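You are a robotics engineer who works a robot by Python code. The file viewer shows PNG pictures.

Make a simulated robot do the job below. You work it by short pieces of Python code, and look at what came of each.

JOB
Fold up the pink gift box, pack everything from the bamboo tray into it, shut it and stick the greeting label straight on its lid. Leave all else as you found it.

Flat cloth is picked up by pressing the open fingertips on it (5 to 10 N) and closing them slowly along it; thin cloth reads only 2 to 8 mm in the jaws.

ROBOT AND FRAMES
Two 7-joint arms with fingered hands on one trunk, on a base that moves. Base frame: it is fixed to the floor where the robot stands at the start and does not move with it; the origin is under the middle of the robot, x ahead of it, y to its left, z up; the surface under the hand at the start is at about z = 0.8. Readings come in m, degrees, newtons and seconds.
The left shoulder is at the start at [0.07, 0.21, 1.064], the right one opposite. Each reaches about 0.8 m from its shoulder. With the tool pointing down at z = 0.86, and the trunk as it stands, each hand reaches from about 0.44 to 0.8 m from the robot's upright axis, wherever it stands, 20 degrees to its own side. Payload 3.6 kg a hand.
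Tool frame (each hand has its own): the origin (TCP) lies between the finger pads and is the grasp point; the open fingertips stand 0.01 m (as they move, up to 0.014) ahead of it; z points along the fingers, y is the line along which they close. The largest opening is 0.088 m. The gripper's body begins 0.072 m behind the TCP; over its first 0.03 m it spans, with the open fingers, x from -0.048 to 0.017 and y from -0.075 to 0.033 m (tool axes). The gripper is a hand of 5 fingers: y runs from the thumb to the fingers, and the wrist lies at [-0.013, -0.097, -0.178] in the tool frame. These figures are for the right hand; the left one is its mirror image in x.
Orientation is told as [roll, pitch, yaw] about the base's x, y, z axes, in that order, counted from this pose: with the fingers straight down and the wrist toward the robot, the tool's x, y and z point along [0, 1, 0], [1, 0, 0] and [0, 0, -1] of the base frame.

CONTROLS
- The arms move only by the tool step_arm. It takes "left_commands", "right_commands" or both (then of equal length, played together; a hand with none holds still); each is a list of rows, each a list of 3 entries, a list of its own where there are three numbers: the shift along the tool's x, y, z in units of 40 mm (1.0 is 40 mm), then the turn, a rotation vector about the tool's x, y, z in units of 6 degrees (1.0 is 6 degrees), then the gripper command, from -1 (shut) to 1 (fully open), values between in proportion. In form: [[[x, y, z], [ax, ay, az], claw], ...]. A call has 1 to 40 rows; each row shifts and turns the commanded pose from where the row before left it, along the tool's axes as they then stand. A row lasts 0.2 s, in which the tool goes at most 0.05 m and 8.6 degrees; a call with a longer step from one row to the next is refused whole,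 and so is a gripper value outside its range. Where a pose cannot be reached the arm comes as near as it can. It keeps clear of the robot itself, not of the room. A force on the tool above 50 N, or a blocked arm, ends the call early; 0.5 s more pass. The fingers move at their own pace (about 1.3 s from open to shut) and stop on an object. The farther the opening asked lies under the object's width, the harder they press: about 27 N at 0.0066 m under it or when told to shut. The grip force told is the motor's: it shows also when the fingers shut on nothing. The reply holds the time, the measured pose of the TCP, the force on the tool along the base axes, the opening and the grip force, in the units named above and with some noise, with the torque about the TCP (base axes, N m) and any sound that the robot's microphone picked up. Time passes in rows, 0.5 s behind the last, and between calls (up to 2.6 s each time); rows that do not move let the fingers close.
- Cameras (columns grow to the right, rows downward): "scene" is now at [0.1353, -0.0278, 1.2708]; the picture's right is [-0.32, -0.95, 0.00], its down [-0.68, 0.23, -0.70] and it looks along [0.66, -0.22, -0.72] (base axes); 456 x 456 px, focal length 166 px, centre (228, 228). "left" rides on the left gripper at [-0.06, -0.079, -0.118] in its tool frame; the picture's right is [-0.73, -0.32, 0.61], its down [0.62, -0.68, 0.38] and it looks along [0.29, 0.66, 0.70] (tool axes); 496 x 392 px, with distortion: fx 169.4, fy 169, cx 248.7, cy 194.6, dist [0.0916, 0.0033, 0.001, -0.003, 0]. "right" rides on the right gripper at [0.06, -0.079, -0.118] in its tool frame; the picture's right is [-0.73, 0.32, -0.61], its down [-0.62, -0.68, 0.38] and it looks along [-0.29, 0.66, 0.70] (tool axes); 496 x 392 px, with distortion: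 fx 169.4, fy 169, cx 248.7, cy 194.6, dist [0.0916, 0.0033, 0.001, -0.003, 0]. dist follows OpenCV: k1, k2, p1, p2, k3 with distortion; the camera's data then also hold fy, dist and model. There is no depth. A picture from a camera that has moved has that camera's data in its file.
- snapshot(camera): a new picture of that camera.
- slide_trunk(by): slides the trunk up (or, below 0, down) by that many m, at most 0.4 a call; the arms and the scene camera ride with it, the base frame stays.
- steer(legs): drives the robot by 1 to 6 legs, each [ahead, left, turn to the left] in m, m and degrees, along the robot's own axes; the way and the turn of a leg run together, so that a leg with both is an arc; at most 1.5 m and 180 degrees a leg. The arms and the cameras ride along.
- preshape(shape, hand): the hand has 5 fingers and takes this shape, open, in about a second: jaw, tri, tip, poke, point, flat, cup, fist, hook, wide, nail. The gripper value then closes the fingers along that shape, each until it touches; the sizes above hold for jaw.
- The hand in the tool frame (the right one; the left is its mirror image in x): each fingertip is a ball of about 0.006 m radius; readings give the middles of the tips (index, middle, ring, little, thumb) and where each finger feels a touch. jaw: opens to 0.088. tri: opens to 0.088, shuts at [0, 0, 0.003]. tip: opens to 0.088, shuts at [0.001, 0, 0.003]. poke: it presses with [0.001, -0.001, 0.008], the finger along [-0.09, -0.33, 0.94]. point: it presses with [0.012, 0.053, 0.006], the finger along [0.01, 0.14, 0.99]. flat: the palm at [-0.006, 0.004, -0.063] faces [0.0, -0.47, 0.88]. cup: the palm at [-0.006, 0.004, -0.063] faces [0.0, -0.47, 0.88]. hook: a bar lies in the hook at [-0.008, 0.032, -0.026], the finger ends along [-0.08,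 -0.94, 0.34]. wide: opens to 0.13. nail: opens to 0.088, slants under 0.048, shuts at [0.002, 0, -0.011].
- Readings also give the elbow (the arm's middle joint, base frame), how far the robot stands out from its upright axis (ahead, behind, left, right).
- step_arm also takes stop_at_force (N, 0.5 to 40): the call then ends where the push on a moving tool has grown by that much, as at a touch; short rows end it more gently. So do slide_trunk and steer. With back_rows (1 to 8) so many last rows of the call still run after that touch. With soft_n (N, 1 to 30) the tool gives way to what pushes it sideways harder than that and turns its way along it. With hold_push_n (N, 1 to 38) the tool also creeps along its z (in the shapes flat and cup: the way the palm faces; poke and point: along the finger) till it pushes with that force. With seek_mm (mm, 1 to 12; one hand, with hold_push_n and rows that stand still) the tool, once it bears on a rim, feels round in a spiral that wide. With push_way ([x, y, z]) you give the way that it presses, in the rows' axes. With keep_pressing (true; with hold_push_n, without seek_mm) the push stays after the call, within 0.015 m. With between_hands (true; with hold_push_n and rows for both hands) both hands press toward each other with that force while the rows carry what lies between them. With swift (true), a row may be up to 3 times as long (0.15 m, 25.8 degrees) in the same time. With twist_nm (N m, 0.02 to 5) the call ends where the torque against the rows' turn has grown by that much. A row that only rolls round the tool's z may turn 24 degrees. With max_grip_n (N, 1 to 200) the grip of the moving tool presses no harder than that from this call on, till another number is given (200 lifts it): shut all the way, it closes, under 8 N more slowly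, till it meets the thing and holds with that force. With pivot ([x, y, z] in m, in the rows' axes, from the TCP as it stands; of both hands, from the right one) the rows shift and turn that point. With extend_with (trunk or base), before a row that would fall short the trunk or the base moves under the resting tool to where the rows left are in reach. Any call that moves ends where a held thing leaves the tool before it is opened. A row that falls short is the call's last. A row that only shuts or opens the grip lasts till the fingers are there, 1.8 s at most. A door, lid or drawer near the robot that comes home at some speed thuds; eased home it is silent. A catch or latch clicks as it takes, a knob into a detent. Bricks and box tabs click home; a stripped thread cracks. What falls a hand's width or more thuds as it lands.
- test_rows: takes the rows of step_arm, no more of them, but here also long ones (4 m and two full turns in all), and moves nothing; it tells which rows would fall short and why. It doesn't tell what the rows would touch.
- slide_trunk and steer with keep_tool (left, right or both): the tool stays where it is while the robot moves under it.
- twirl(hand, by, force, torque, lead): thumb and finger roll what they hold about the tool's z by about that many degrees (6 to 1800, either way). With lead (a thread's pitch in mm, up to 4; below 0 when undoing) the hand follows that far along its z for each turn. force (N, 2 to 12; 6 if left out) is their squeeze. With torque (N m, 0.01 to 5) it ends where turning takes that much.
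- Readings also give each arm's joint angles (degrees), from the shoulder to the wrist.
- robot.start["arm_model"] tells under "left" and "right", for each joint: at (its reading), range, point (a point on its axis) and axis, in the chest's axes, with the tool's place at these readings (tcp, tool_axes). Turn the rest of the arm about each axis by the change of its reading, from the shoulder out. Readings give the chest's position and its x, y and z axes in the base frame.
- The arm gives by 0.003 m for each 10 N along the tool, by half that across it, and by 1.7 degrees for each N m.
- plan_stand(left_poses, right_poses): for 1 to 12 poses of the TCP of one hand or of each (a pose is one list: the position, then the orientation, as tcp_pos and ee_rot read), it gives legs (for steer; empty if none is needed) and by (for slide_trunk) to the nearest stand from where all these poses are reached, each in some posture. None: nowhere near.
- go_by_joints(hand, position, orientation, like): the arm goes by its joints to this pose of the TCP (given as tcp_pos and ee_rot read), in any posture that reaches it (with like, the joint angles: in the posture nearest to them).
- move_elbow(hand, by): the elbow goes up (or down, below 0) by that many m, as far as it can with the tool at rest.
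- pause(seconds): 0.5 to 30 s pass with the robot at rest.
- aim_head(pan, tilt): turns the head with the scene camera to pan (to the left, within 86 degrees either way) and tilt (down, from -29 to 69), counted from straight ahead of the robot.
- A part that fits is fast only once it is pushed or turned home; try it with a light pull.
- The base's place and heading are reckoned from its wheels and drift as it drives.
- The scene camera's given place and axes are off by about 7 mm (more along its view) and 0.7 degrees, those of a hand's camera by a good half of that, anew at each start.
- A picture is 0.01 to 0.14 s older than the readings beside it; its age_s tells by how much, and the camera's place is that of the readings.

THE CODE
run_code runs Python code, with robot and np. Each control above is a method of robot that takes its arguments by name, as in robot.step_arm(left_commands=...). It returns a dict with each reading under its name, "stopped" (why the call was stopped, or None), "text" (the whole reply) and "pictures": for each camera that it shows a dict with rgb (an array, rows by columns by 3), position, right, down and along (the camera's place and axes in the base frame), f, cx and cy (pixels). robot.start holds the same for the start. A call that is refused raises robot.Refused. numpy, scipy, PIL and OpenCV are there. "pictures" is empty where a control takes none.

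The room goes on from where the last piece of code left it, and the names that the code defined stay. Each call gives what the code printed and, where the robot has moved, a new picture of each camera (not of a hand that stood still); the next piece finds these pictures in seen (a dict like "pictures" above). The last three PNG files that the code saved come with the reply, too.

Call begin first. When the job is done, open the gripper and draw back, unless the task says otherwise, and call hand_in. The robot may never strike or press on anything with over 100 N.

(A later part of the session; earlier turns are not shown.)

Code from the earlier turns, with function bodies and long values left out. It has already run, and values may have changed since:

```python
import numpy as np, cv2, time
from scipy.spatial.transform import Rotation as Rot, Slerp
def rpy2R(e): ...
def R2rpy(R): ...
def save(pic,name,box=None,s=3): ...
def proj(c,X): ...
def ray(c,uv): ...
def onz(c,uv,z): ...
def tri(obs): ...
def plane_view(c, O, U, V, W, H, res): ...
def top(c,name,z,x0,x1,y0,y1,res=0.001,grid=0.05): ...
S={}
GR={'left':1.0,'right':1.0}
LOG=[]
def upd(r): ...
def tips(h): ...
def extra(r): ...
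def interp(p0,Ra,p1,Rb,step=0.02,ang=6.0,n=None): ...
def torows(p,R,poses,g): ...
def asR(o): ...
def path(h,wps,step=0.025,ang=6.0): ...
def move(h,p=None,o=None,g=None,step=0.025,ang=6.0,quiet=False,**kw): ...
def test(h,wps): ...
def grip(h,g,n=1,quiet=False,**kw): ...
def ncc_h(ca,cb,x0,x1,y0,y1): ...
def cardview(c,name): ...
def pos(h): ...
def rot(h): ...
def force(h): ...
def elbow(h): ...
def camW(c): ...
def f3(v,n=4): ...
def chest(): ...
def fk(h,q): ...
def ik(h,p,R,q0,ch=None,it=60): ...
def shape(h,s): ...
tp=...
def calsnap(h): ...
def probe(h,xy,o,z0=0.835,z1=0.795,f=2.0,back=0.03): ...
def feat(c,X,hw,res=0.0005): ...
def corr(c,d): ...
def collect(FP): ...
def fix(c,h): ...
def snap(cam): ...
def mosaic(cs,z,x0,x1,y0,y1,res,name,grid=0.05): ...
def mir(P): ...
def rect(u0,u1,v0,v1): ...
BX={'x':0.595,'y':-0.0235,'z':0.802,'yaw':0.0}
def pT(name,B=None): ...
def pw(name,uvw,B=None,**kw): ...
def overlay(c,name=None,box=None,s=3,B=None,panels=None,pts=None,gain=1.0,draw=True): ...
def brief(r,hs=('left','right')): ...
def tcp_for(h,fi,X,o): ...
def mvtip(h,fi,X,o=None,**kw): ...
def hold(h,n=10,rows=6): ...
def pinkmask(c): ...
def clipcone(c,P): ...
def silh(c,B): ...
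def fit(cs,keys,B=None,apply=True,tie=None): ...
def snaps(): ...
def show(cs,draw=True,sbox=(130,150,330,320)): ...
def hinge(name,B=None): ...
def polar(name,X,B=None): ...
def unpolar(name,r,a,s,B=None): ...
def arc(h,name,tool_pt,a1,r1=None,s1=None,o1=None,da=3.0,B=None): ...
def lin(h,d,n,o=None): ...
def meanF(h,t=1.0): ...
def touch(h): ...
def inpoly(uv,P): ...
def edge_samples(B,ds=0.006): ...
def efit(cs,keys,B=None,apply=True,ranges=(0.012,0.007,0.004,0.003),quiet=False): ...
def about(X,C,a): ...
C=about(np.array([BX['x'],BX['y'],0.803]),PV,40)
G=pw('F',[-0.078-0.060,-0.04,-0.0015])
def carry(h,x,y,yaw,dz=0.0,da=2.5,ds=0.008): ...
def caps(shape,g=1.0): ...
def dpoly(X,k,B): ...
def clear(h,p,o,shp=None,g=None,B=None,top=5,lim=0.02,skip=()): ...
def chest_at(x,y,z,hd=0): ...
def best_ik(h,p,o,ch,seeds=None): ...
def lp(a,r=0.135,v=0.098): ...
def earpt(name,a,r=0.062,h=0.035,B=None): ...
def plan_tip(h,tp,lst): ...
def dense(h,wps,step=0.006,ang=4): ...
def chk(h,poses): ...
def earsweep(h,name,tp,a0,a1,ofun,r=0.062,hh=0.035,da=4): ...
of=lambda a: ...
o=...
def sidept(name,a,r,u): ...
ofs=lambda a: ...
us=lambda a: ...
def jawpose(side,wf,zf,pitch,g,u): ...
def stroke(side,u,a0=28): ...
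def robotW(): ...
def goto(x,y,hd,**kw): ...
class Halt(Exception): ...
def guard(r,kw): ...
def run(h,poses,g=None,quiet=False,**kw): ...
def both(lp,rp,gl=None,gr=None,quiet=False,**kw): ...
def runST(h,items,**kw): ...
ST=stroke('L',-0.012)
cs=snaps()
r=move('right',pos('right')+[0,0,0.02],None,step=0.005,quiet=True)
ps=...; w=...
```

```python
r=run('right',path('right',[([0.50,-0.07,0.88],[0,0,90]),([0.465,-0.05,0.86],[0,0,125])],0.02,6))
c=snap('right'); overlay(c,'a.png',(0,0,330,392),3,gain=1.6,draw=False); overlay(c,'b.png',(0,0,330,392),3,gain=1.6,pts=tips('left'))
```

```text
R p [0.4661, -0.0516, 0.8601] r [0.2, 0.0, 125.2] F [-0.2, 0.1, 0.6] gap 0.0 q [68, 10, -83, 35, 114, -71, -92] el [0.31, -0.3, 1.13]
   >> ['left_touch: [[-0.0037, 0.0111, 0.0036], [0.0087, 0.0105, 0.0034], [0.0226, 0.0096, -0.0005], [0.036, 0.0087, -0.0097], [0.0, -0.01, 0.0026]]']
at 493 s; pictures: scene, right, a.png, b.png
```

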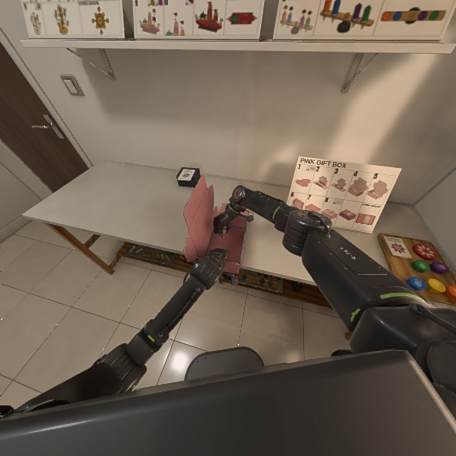

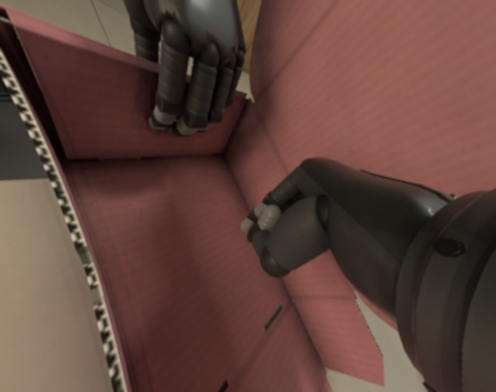

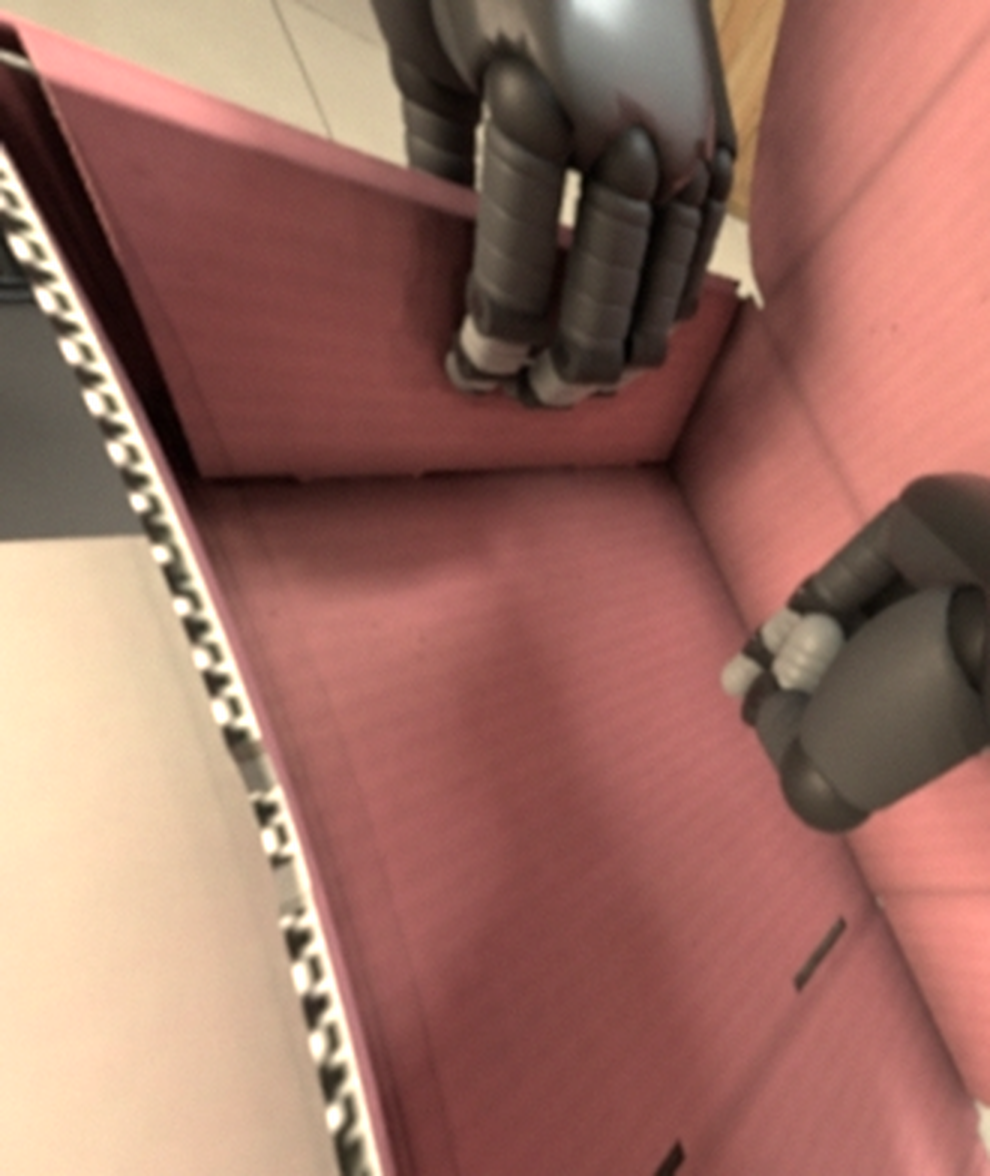

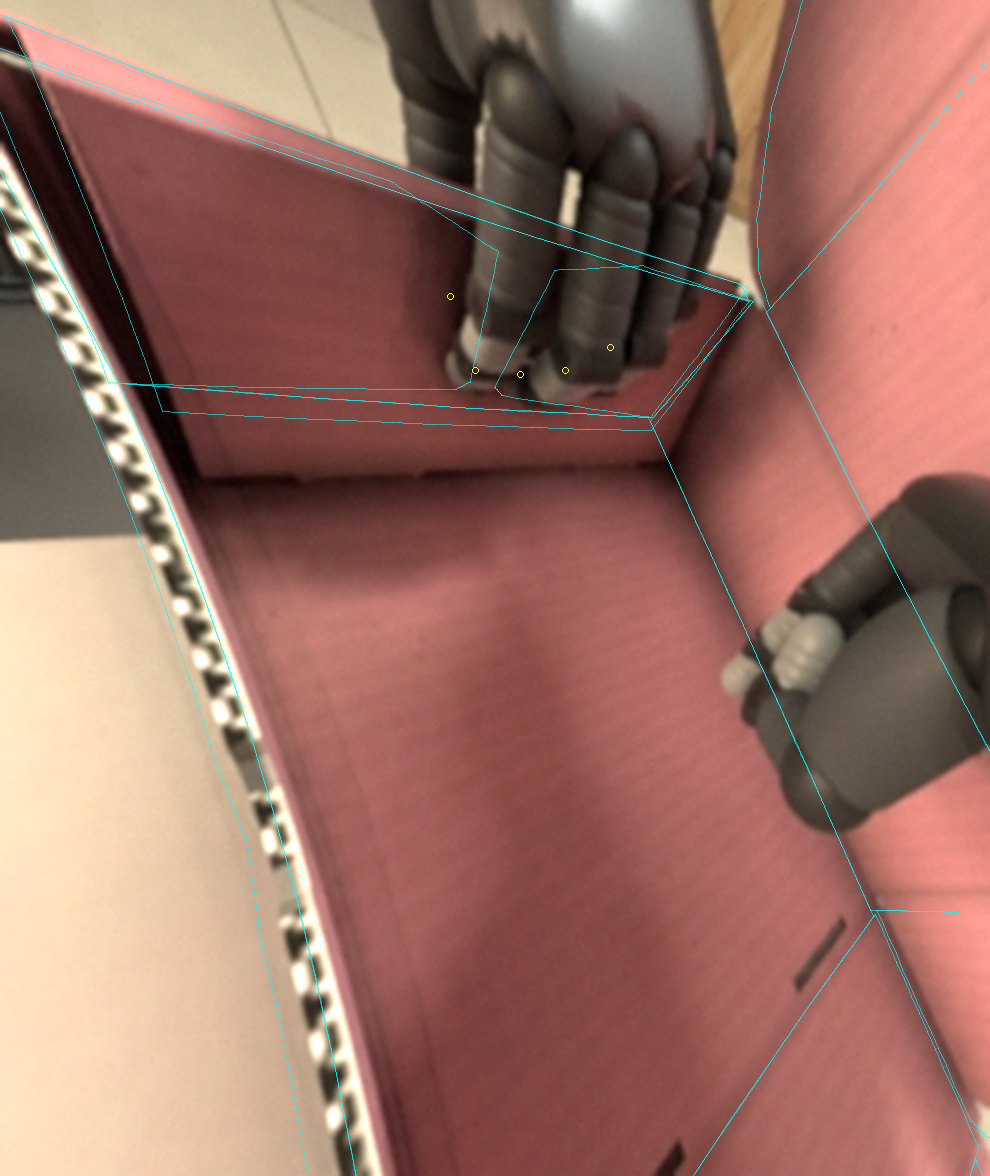

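```python
r=grip('left',-0.45,1)
r=move('left',pos('left')+[-0.001,0,-0.016],[0,-4,0.5],step=0.003,stop_at_force=6)
r=grip('left',-1,3,max_grip_n=30); print(S['left_grip_force'],S['left_fingertips'])
c=snap('right'); overlay(c,'a.png',(0,0,330,300),3,gain=1.6,draw=False)
```

```text
L p [0.3337, -0.082, 0.8452] r [-0.1, -7.3, 0.8] F [-0.1, 0.5, 0.2] gap 0.0221 q [12, 7, -47, 106, -8, -70, 31] el [-0.04, 0.06, 0.95]
   >> ['left_mean force: [0.6, -0.4, 0.87]', 'left_touch: [[-0.0046, 0.0133, 0.0044], [0.0092, 0.0117, 0.0041], [0.023, 0.0107, 0.001], -, [0.0003, -0.0082, 0.0029]]', 'right_mean force: [-0.15, 0.0, 0.07]']
L p [0.3337, -0.0842, 0.8304] r [-0.3, -3.9, 0.0] F [-0.3, 0.7, 2.3] gap 0.0243 q [13, 7, -47, 103, -5, -71, 30] el [-0.03, 0.06, 0.95]
   >> ['left_touch: [-, [0.0096, 0.0128, 0.0043], [0.0231, 0.0118, 0.0023], -, [0.0007, -0.0124, 0.0019]]']
L p [0.3326, -0.0836, 0.8327] r [-0.2, -3.8, -0.0] F [-1.5, -0.3, 4.6] gap 0.0185 q [13, 7, -47, 103, -5, -71, 30] el [-0.03, 0.06, 0.95]
   >> ['left_mean force: [-0.32, 0.3, 3.21]', 'left_touch: [[-0.0063, 0.0137, 0.0032], [0.009, 0.0121, 0.0024], [0.0225, 0.0106, 0.0004], -, [-0.0009, -0.0075, 0.0015]]', 'right_mean force: [0.1, 0.3, 0.09]']
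26.6 [[-0.0064, 0.016, 0.0033], [0.0086, 0.0156, 0.0026], [0.0228, 0.0152, 0.0001], [0.0351, 0.0159, -0.0098], [-0.001, -0.0111, 0.0016]]
at 499 s; pictures: scene, left, a.png
```

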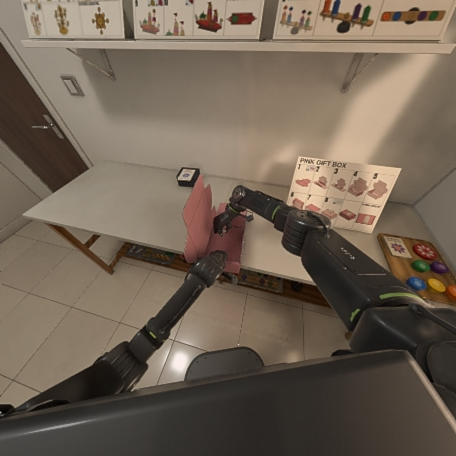

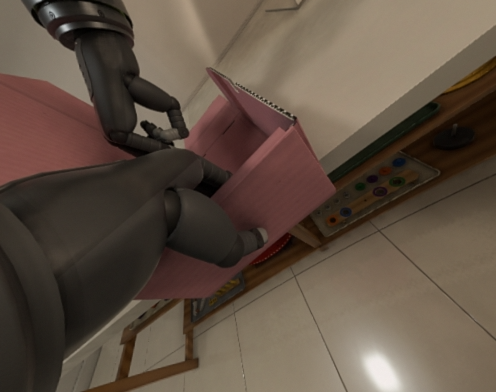

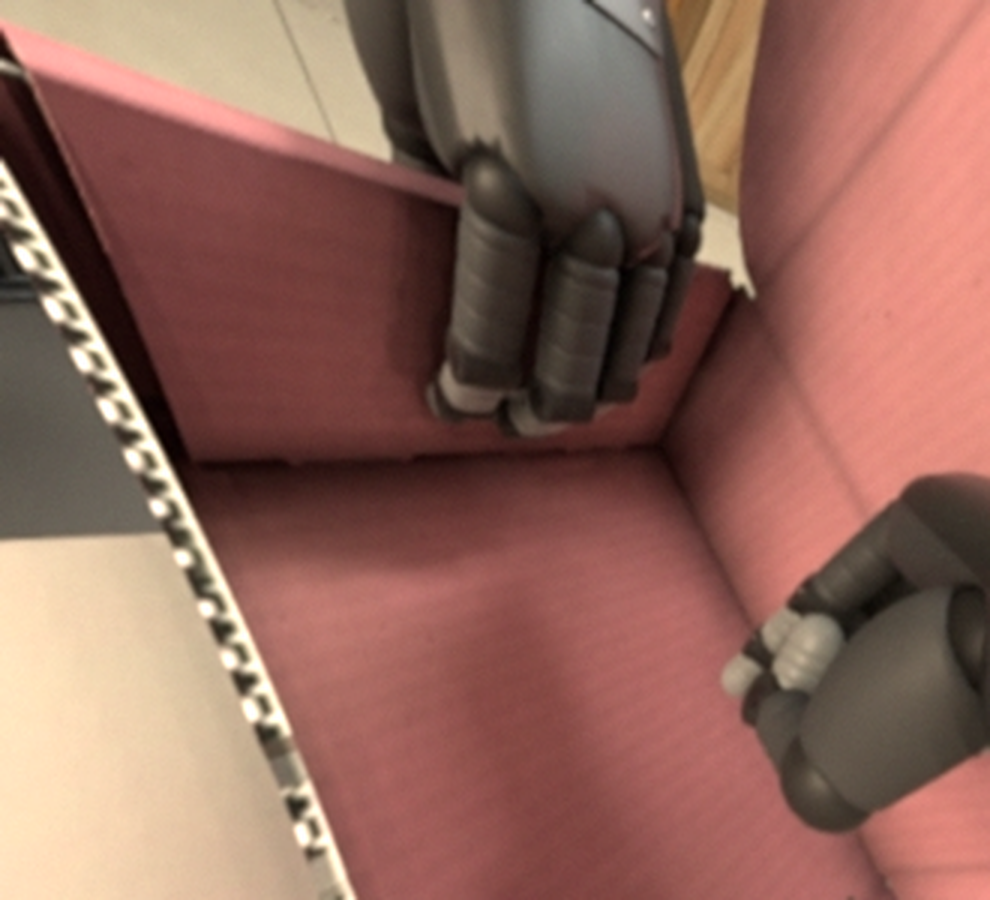

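```python
r=move('left',pos('left')+[0,0,0.002],None,step=0.001)
for i in range(4):
    r=upd(robot.pause(seconds=4)); t=np.array(S['left_fingertips']); print(S['left_finger_gap'],round(t[:3,1].mean()-t[4,1],4),S['left_grip_force'],f3(force('left'),1),[l for l in extra(r) if 'touch' not in l and 'allow' not in l])
cs=snaps(); BX.update(pL=86,iL=86,pitch=0,roll=0); efit(cs,['x','y','yaw','pitch','B','F','sL','iL'])
overlay(cs[2],'a.png',(0,0,330,300),3,gain=1.6)
overlay(cs[1],'b.png',(120,50,400,330),3.5,gain=1.4)
```

```text
L p [0.3329, -0.0831, 0.833] r [-0.2, -3.9, 0.1] F [-0.1, 0.5, -0.1] gap 0.0141 q [13, 7, -47, 104, -5, -71, 30] el [-0.03, 0.06, 0.95]
   >> ['left_touch: [[-0.0068, 0.0088, 0.002], [0.0096, 0.0084, 0.001], [0.0216, 0.0075, -0.0027], -, [-0.0013, -0.0005, -0.0001]]']
0.0106 0.0162 26.9 [0.2, 0.1, 0.9] ['left_mean force: [0.1, -0.06, 0.04]', 'right_mean force: [0.15, 0.02, 0.06]', 'heard: click, click']
0.0103 0.0138 27.4 [-0.0, -1.4, 0.9] ['left_mean force: [-0.01, 0.27, 0.53]', 'right_mean force: [-0.05, 0.05, -0.06]']
0.0102 0.0143 27.2 [0.6, -0.6, 1.4] ['left_mean force: [-0.18, 0.28, 0.92]', 'right_mean force: [0.12, -0.09, 0.18]']
0.0102 0.0143 26.9 [0.6, 1.0, 0.3] ['left_mean force: [0.02, 0.22, 1.09]', 'right_mean force: [0.05, -0.05, -0.12]']
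efit x=0.4554 y=-0.0664 yaw=93.3(0.2) pitch=3.7(0.3) B=86.7(0.3) F=87.8(0.4) sL=90.7(0.6) iL=88.0(1.2) n 354 med 0.63
at 518 s; pictures: scene, left, a.png, b.png
```

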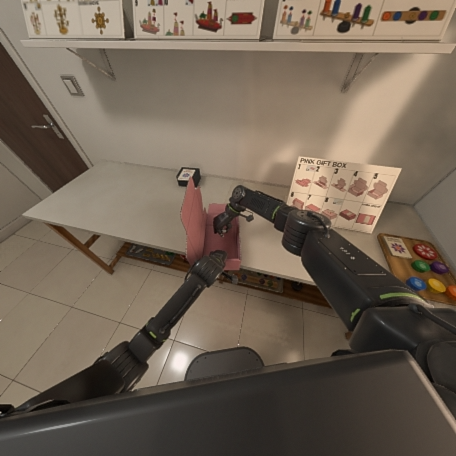

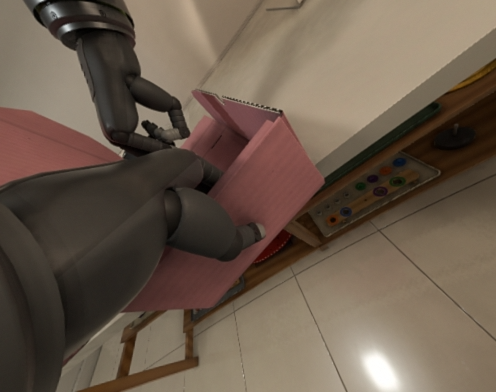

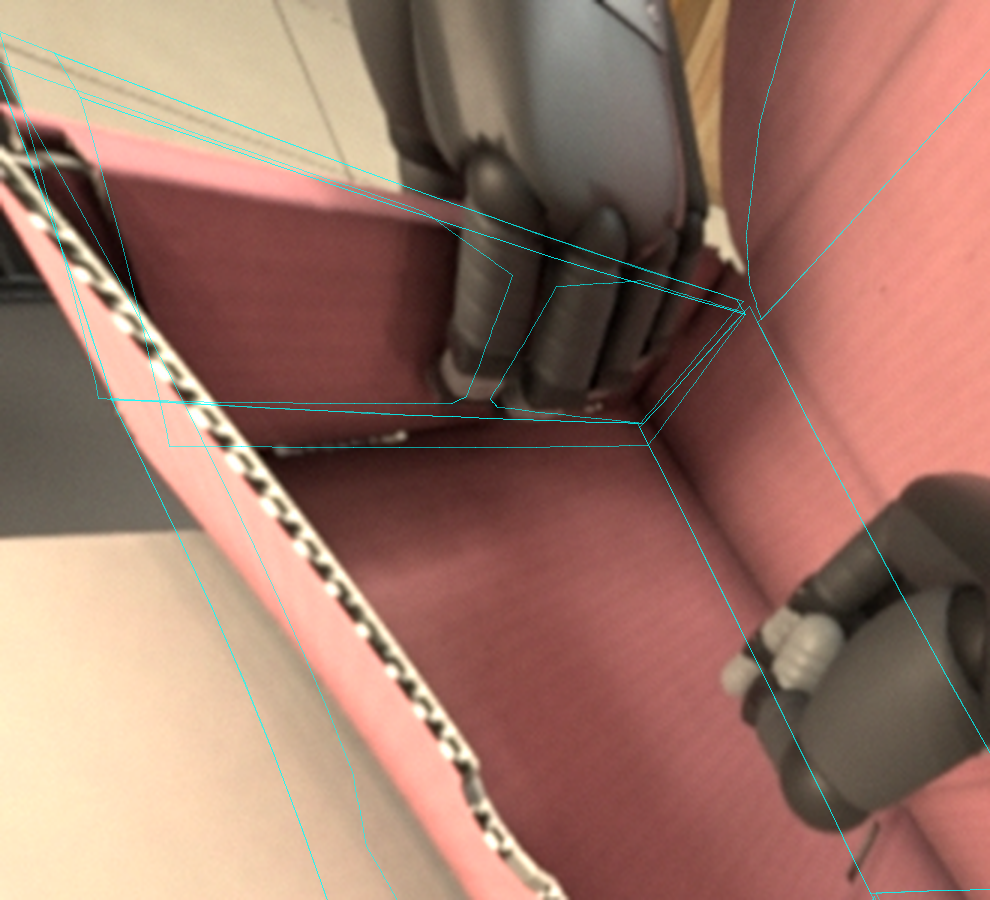

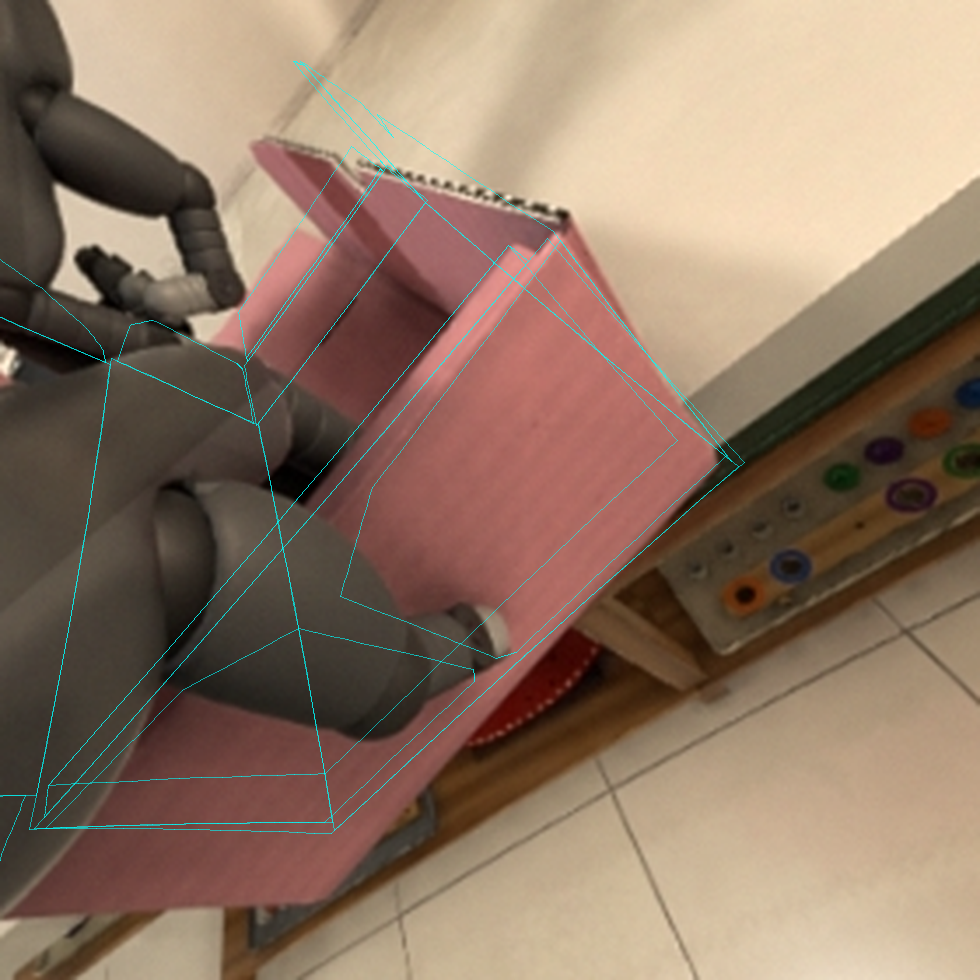

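```python
r=move('right',[0.50,-0.08,0.92],[0,0,100],quiet=True)
r=grip('left',-0.1,1); 
r=move('left',pos('left')+[0,0,0.07],None,step=0.012,quiet=True)
r=move('left',pos('left')+[-0.06,-0.02,0.02],[0,-15,0],quiet=True)
BX.update(pitch=0,sL=90,pL=90,iL=90,eFL=90,eBL=90,yaw=100,y=-0.05)
cs=snaps(); fit(cs,['x','y','yaw']); efit(cs,['x','y','yaw','B','F','sL','lid']); show(cs,sbox=(150,140,320,320))
```

```text
L p [0.3335, -0.0827, 0.8328] r [-0.2, -4.0, 0.2] F [-0.6, 0.5, -0.2] gap 0.0389 q [13, 7, -47, 104, -5, -71, 30] el [-0.03, 0.07, 0.94]
   >> ['left_mean force: [0.1, 0.29, 0.31]', 'right_mean force: [-0.11, -0.02, 0.06]']
fit {'x': 0.4494, 'y': -0.046, 'yaw': 101.8} 17474 -> 11715
efit x=0.4501 y=-0.0443 yaw=101.7(0.1) B=85.7(0.5) F=86.4(0.2) sL=90.5(0.3) lid=0.4(0.7) n 846 med 0.51
at 525 s; pictures: scene, right, left, s.png, l.png, r.png
```

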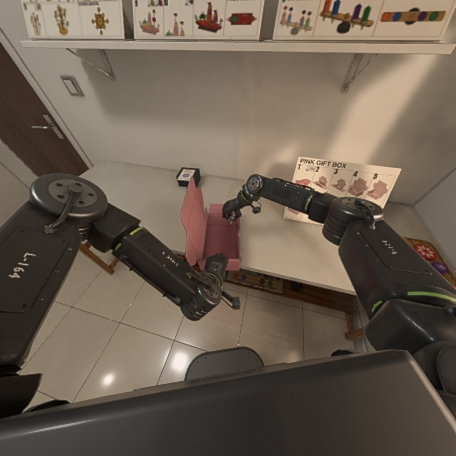

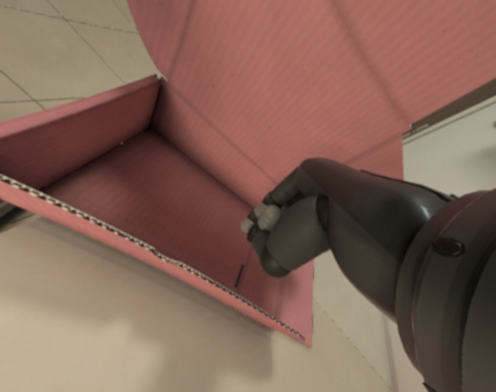

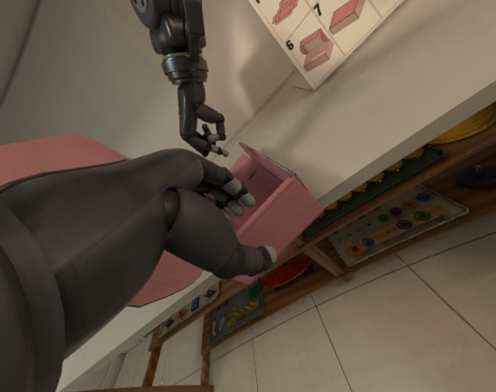

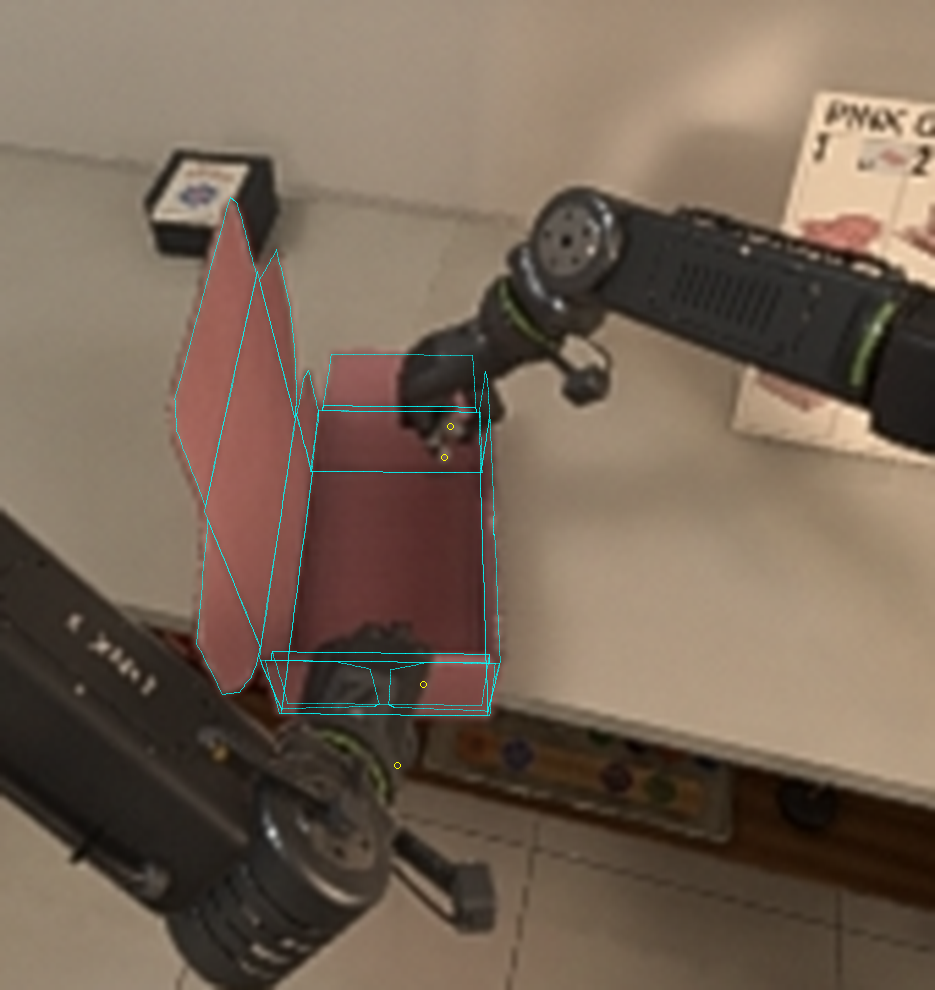

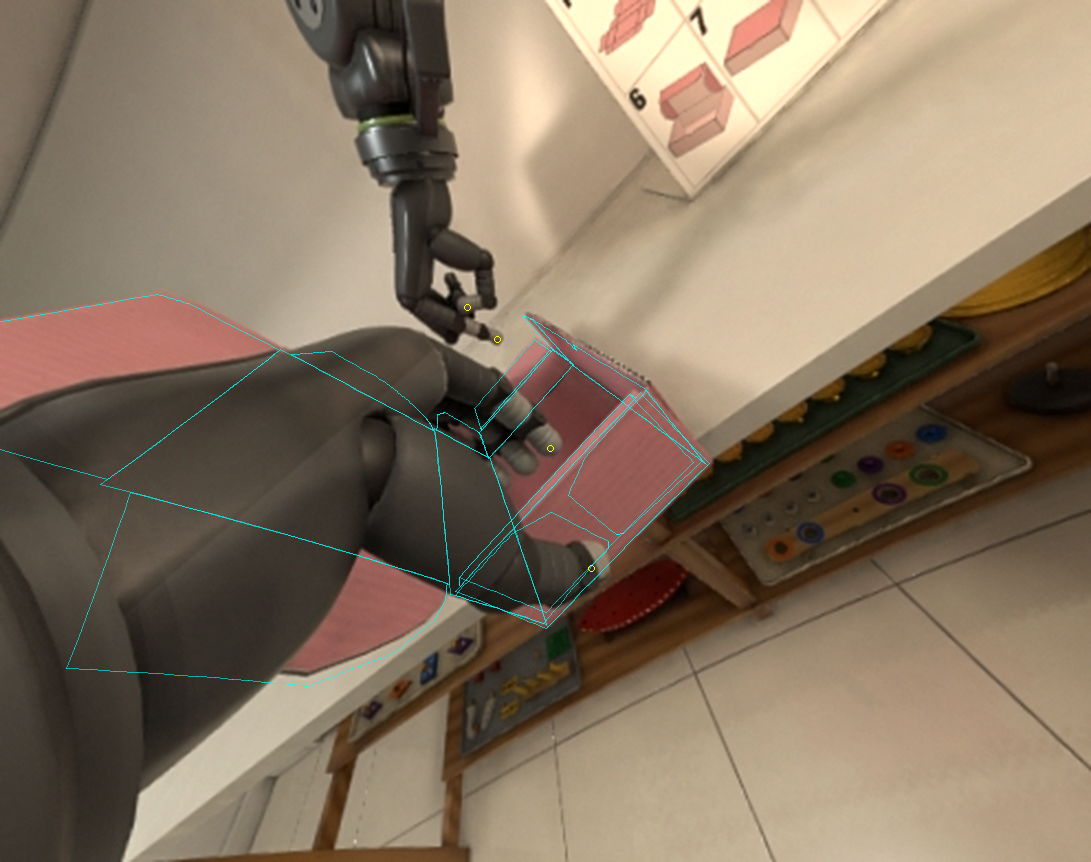

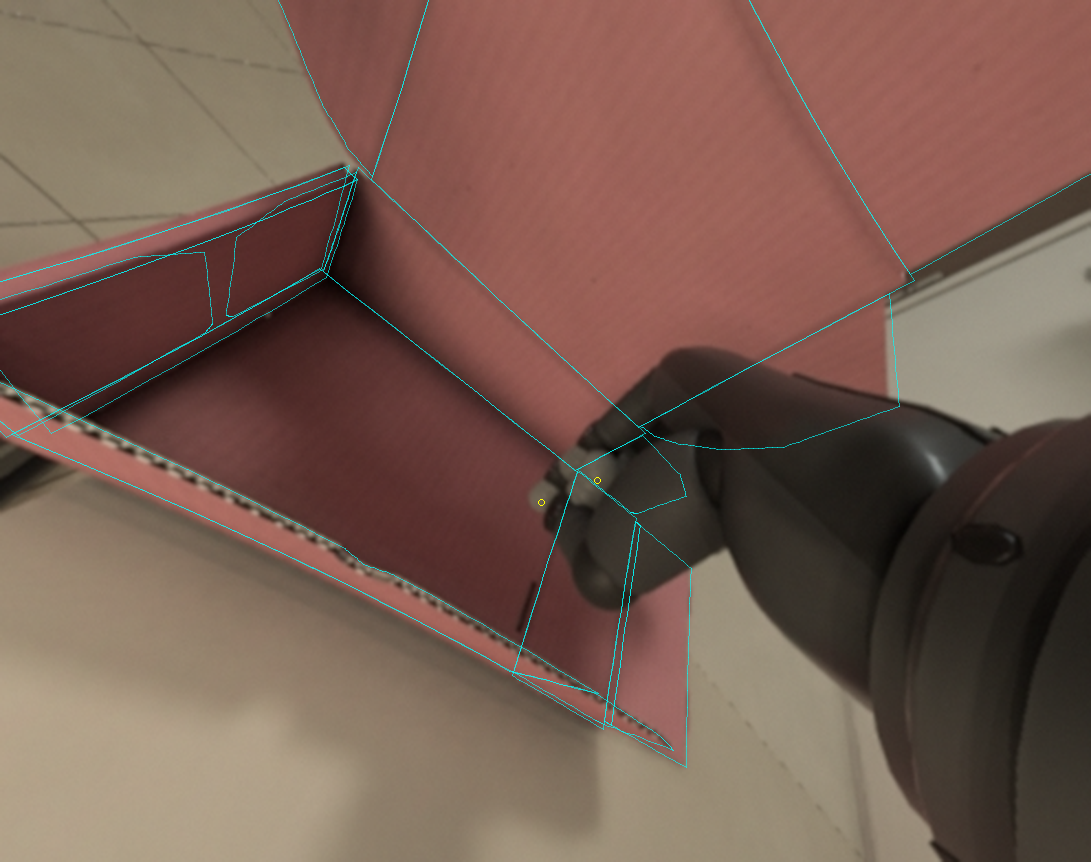

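```python
r=move('left',[0.22,0.06,1.0],[0,-15,0])
r=move('right',[0.50,-0.13,0.95],[0,0,100],quiet=True)
shape('right','jaw'); grip('right',-0.1,1,quiet=True)
G=pw('F',[-0.078-0.058,-0.025,-0.0015]); o=[0,0,BX['yaw']]
w=[(G+[0,0,0.06],o),(G,o)]; ps=path('right',w,0.01); print([clear('right',p,o_,top=1) for p,o_ in ps])
C=np.array([BX['x'],BX['y'],0]); tp=[]
for f in np.linspace(0.1,1,10):
    Q=Rot.from_euler('z',-97*f,degrees=True).as_matrix(); tp.append((C+f*(np.array([0.49,-0.04,0])-C)+Q@(G-C),Q@asR(o)))
chk('right',path('right',w,0.03)+tp)
```

```text
L p [0.2416, 0.0, 0.9729] r [0.1, -15.0, 0.1] F [0.1, 0.3, 0.2] gap 0.0392 q [104, 34, -137, 145, 8, -74, 117] el [0.09, 0.25, 1.28]
R p [0.4986, -0.0804, 0.9199] r [0.1, 0.1, 100.1] F [0.1, 0.0, -1.0] gap 0.0 q [75, 28, -89, 61, 113, -55, -59] el [0.34, -0.39, 1.16]
   >> ['left hand out of reach, approached as far as the arm can: row 6 (row 6: joint 4 at its end (1 is at the shoulder); short by 0.02 m and 0.0 degrees)']
Traceback (most recent call last):
  File "code65", line 2, in <module>
    r=move('left',[0.22,0.06,1.0],[0,-15,0])
  File "code56", line 11, in run
    r=upd(robot.step_arm(**{h+'_commands':rows[i:i+40]},**kw)); guard(r,kw)
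                                                                ~~~~~^^^^^^
  File "code56", line 6, in guard
    brief(r); raise Halt(str(bad)+str(r.get('stopped')))
              ^^^^^^^^^^^^^^^^^^^^^^^^^^^^^^^^^^^^^^^^^^
Halt: ['left hand out of reach, approached as far as the arm can: row 6 (row 6: joint 4 at its end (1 is at the shoulder); short by 0.02 m and 0.0 degrees)']None
at 527 s; pictures: scene, left
```

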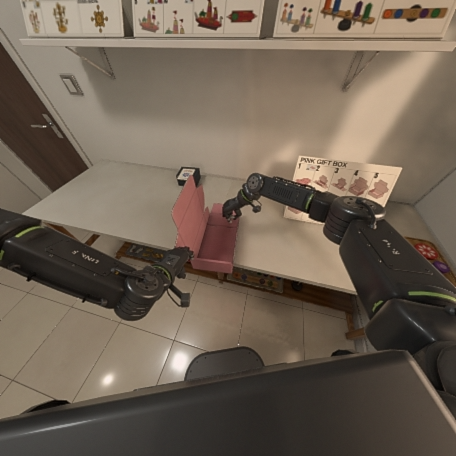

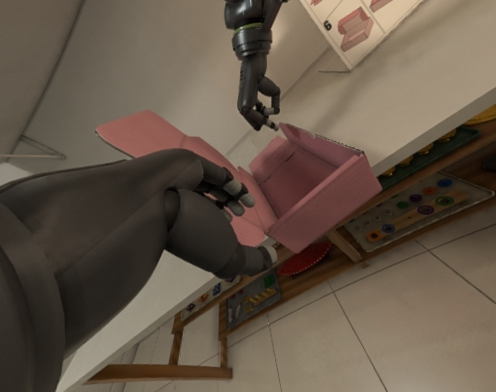

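```python
def free(h,wps,lim=0.004,step=0.02,ang=6,quiet=True,g=None,skip=()):
    ps=path(h,wps,step,ang); c0=clear(h,pos(h),rot(h),top=1,lim=lim,skip=skip); l0=min(lim,c0[0][0]/1000-0.001) if c0 else lim
    bad=[(i,c[0]) for i,(p,o) in enumerate(path(h,wps,0.008,4)) for c in [clear(h,p,o,top=1,lim=l0,g=g,skip=skip)] if c]
    if bad: raise Halt('clearance '+str(bad[:6]))
    t=robot.test_rows(**{h+'_commands':torows(pos(h),rot(h),path(h,wps,0.04,10)[:40],GR[h])})['text']
    if not t.startswith('every'): raise Halt(t[:400])
    return run(h,ps,g,quiet)
r=run('left',path('left',[(pos('left')+[-0.03,-0.005,-0.045],[0,-25,0]),([0.15,0.0,0.86],[0,-30,0])],0.015))
cs=snaps(); fit(cs,['x','y','yaw']); efit(cs,['x','y','yaw','B','F','lid','dL']); show(cs[:2],sbox=(150,140,320,320))
```

```text
L p [0.1482, 0.0013, 0.8611] r [0.1, -29.8, -0.1] F [-0.3, -0.2, -0.8] gap 0.0392 q [31, 56, -107, 134, -54, -71, 98] el [-0.1, 0.27, 1.07]
fit {'x': 0.4381, 'y': -0.0343, 'yaw': 94.7} 24933 -> 9898
efit x=0.4399 y=-0.0324 yaw=94.6(0.1) B=84.9(0.4) F=88.9(0.2) lid=1.2(0.6) dL=1.5(0.6) n 989 med 0.55
at 530 s; pictures: scene, left, s.png, l.png
```

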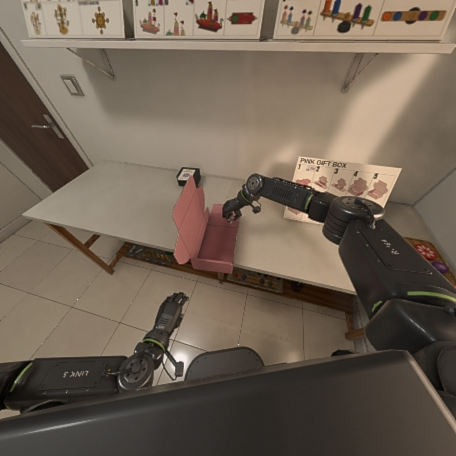

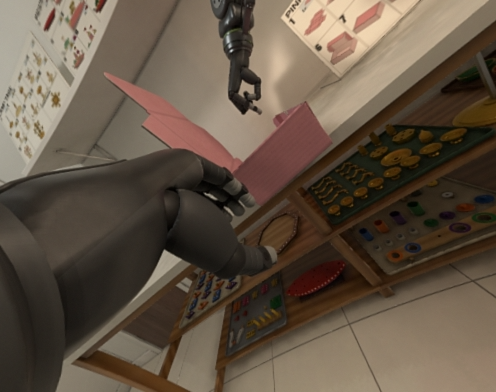

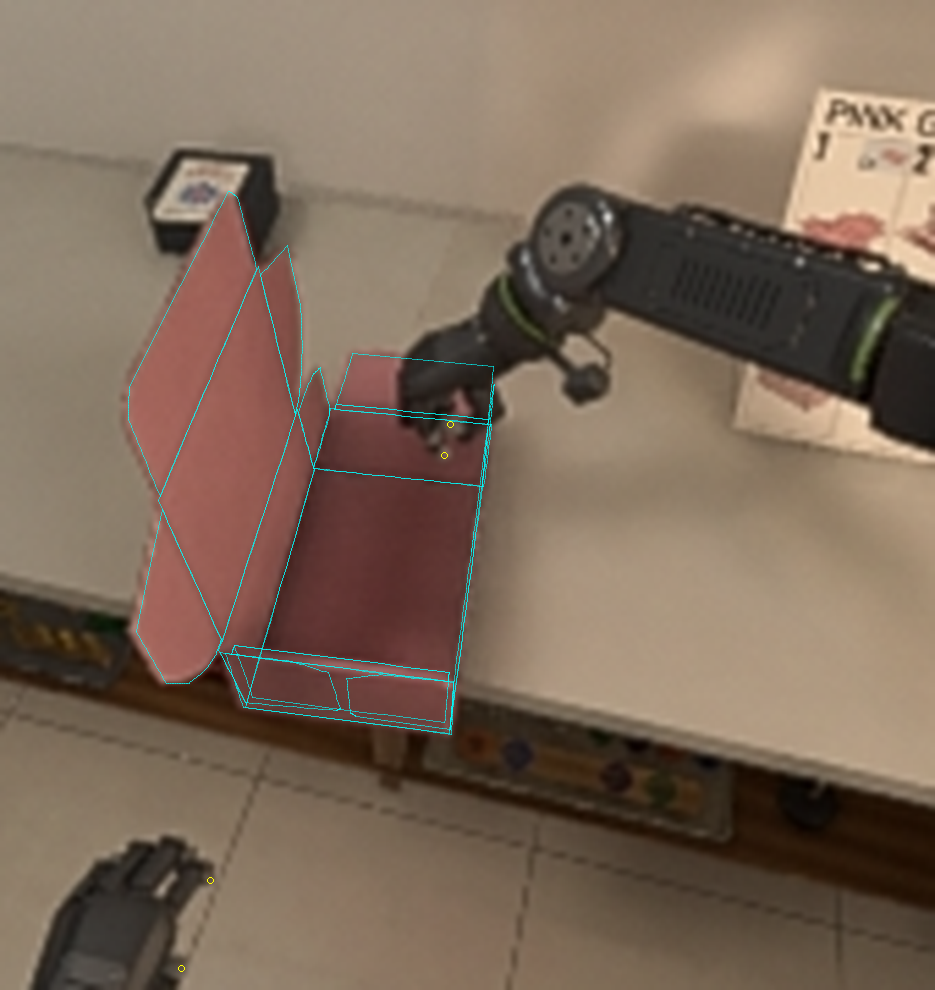

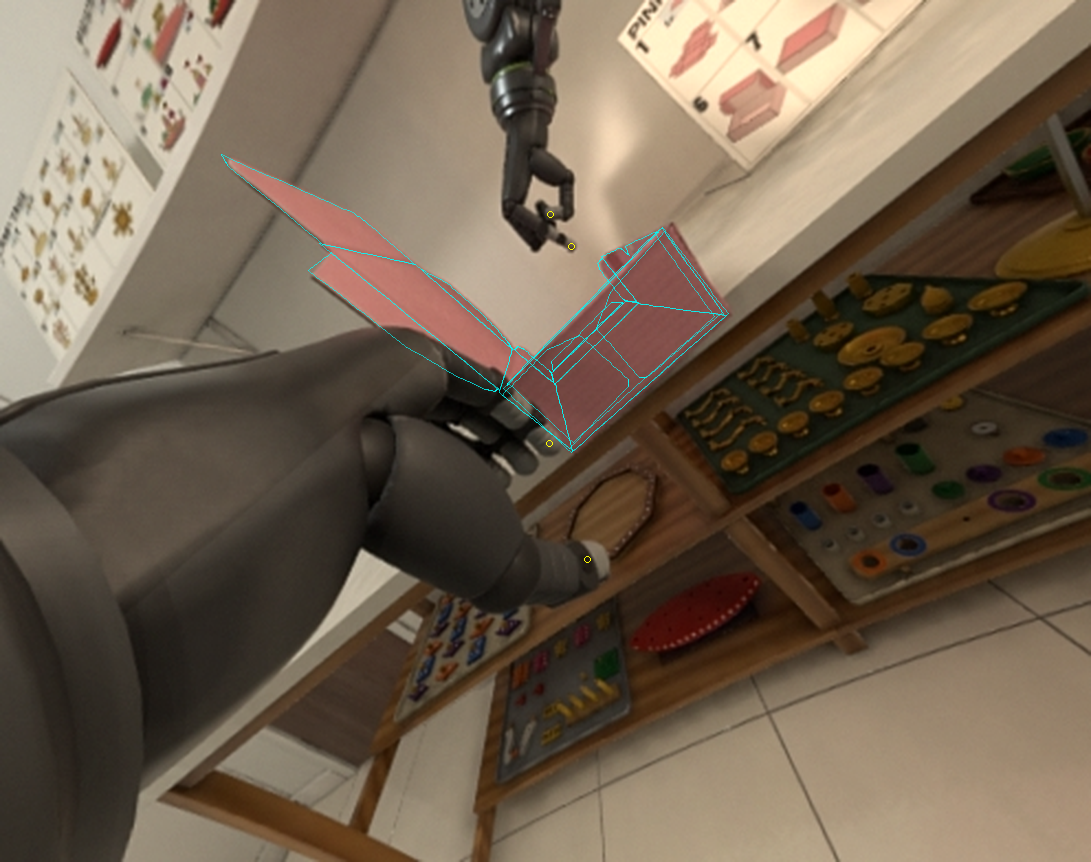

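```python
BX.update(lid=0.5,dL=0)
free('right',[([0.48,-0.125,0.95],[0,0,95])])
shape('right','jaw'); grip('right',-0.1,1,quiet=True)
G=pw('F',[-0.078-0.058,-0.025,-0.0015]); o=[0,0,BX['yaw']]
C=np.array([BX['x'],BX['y'],0]); tp=[]
for f in np.linspace(0.1,1,10):
    Q=Rot.from_euler('z',-85*f,degrees=True).as_matrix(); tp.append((C+f*(np.array([0.49,-0.07,0])-C)+Q@(G-C),Q@asR(o)))
w=[(G+[0,0,0.06],o),(G,o)]
chk('right',path('right',w,0.03)+tp)
free('right',w,step=0.012)
r=grip('right',-1,2,max_grip_n=22)
```

```text
every row is in reach
R p [0.4714, -0.1111, 0.862] r [-0.1, -0.3, 94.9] F [0.1, -0.1, -0.3] gap 0.0 q [68, 34, -92, 70, 108, -44, -54] el [0.32, -0.43, 1.14]
   >> ['left_mean force: [-0.01, 0.07, 0.16]', 'right_mean force: [-0.13, 0.11, 0.14]', 'right_touch: [[0.006, 0.0, 0.0042], [-0.0083, -0.0006, 0.0014], [-0.0235, -0.0027, 0.0002], [-0.0347, -0.004, -0.01], [0.0015, -0.0036, 0.0015]]']
at 538 s; pictures: scene, right
```

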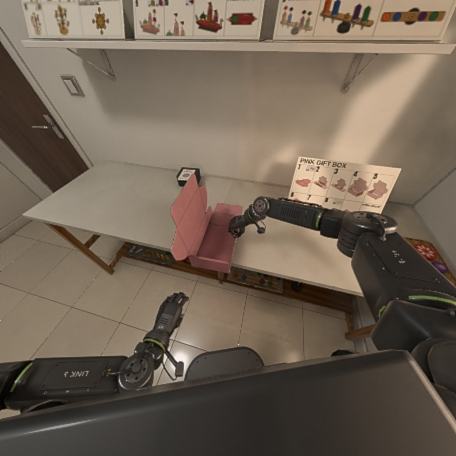

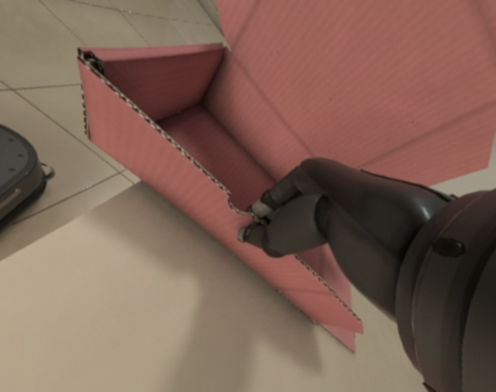

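```python
ps=carry('right',0.48,-0.04,8,dz=0.002); chk('right',ps)
r=run('right',ps)
BX.update(x=0.48,y=-0.04,yaw=10)
cs=snaps(); fit(cs,['x','y','yaw']); efit(cs,['x','y','yaw','B','F']); show(cs[:1],sbox=(150,140,340,320))
```

```text
every row is in reach
R p [0.4019, -0.0753, 0.8635] r [0.0, -0.2, 8.2] F [0.5, 0.3, -0.2] gap 0.0 q [63, 26, -93, 100, 25, -81, 95] el [0.32, -0.39, 1.11]
   >> ['right_touch: [[0.0048, -0.0005, 0.0048], [-0.009, -0.0009, 0.0036], [-0.0229, -0.0022, -0.0009], [-0.0363, -0.0046, -0.0101], [-0.0006, -0.004, 0.0023]]']
fit {'x': 0.481, 'y': -0.042, 'yaw': 4.8} 20807 -> 12630
efit x=0.4822 y=-0.0438 yaw=4.4(0.1) B=84.6(0.2) F=89.6(0.3) n 918 med 0.54
at 545 s; pictures: scene, right, s.png
```

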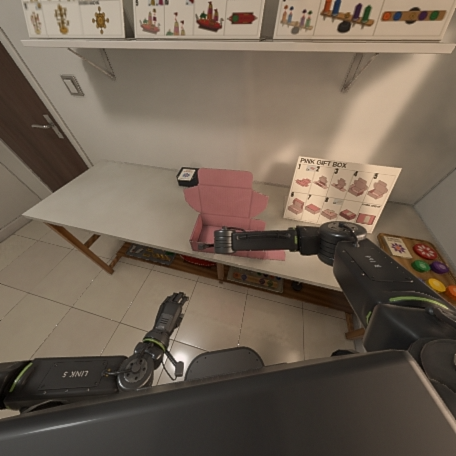

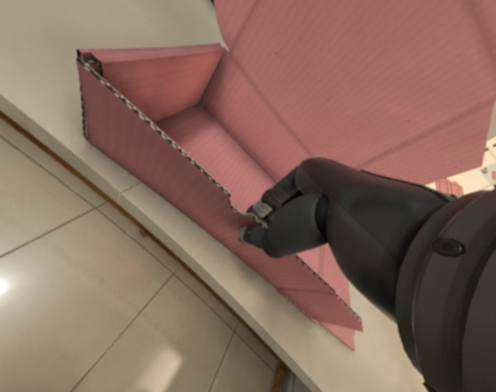

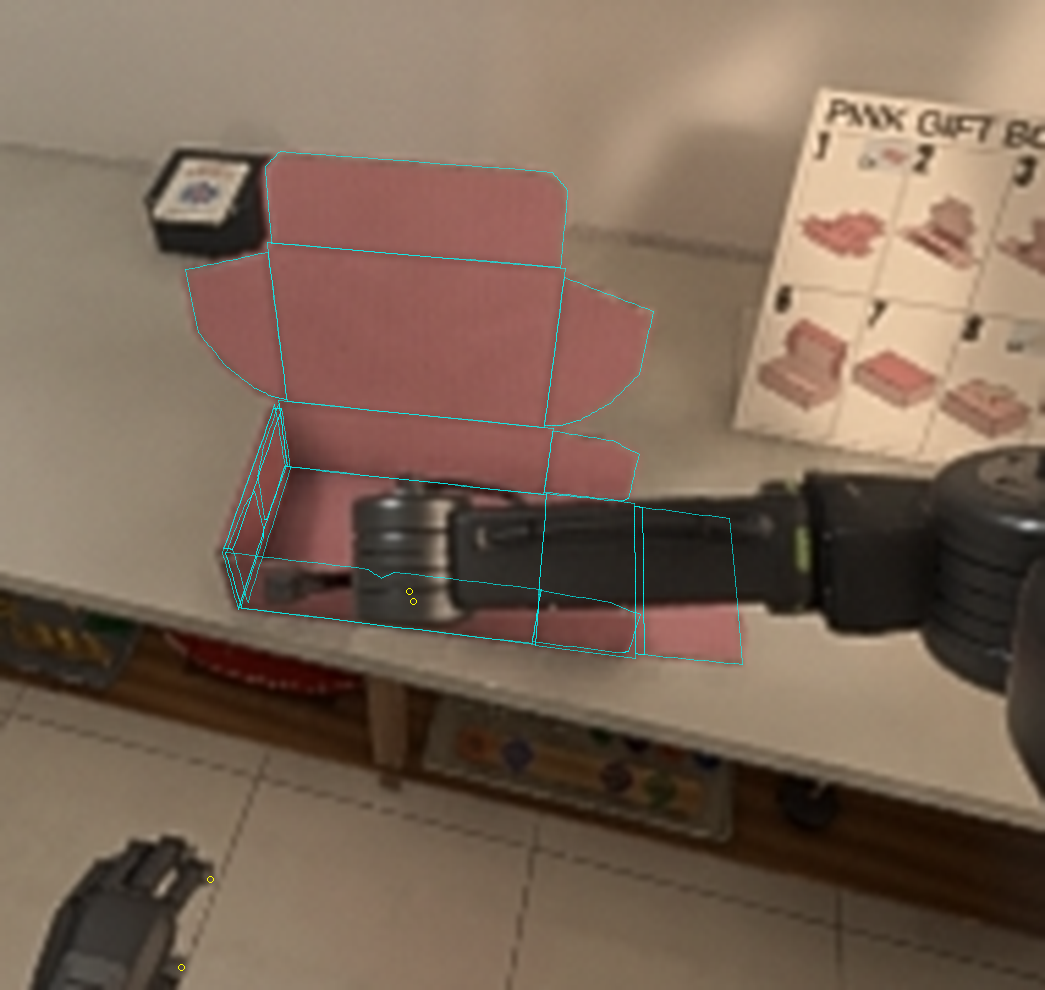

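```python
r=move('right',pos('right')-[0,0,0.002],None,step=0.002,quiet=True)
r=grip('right',-0.1,1,quiet=True)
free('right',[(pos('right')+[0,0,0.06],[0,-5,12]),([0.36,-0.2,0.95],[0,-10,30]),([0.27,-0.30,0.97],[0,-15,35])])
free('left',[([0.19,0.06,0.88],[0,-25,0]),([0.24,0.16,0.95],[0,-20,-5])])
brief(r)
goto(-0.075,-0.04,-5)
upd(robot.aim_head(pan=3,tilt=50))
cs=snaps(); fit(cs,['x','y','yaw']); efit(cs,['x','y','yaw','B','F']); brief(r); show(cs[:1],sbox=(130,140,320,320))
```

```text
Traceback (most recent call last):
  File "code69", line 4, in <module>
    free('right',[(pos('right')+[0,0,0.06],[0,-5,12]),([0.36,-0.2,0.95],[0,-10,30]),([0.27,-0.30,0.97],[0,-15,35])])
    ~~~~^^^^^^^^^^^^^^^^^^^^^^^^^^^^^^^^^^^^^^^^^^^^^^^^^^^^^^^^^^^^^^^^^^^^^^^^^^^^^^^^^^^^^^^^^^^^^^^^^^^^^^^^^^^^
  File "code66", line 7, in free
    if not t.startswith('every'): raise Halt(t[:400])
                                  ^^^^^^^^^^^^^^^^^^^
Halt: right hand would fall short: row 8, 9, 10 (row 8: joint 4 at its end (1 is at the shoulder); short by 0.028 m and 1.0 degrees; the last pose is in reach with the trunk moved by 0.1 m; with extend_with the robot looks for a place from which the rows are in reach)
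right fingertips at the last pose, as now bent (base frame): [[0.206, -0.346, 0.973], [0.21, -0.36, 0.972], [0.215, -0.373, 0.976], [0.21
at 548 s; pictures: scene, right
```

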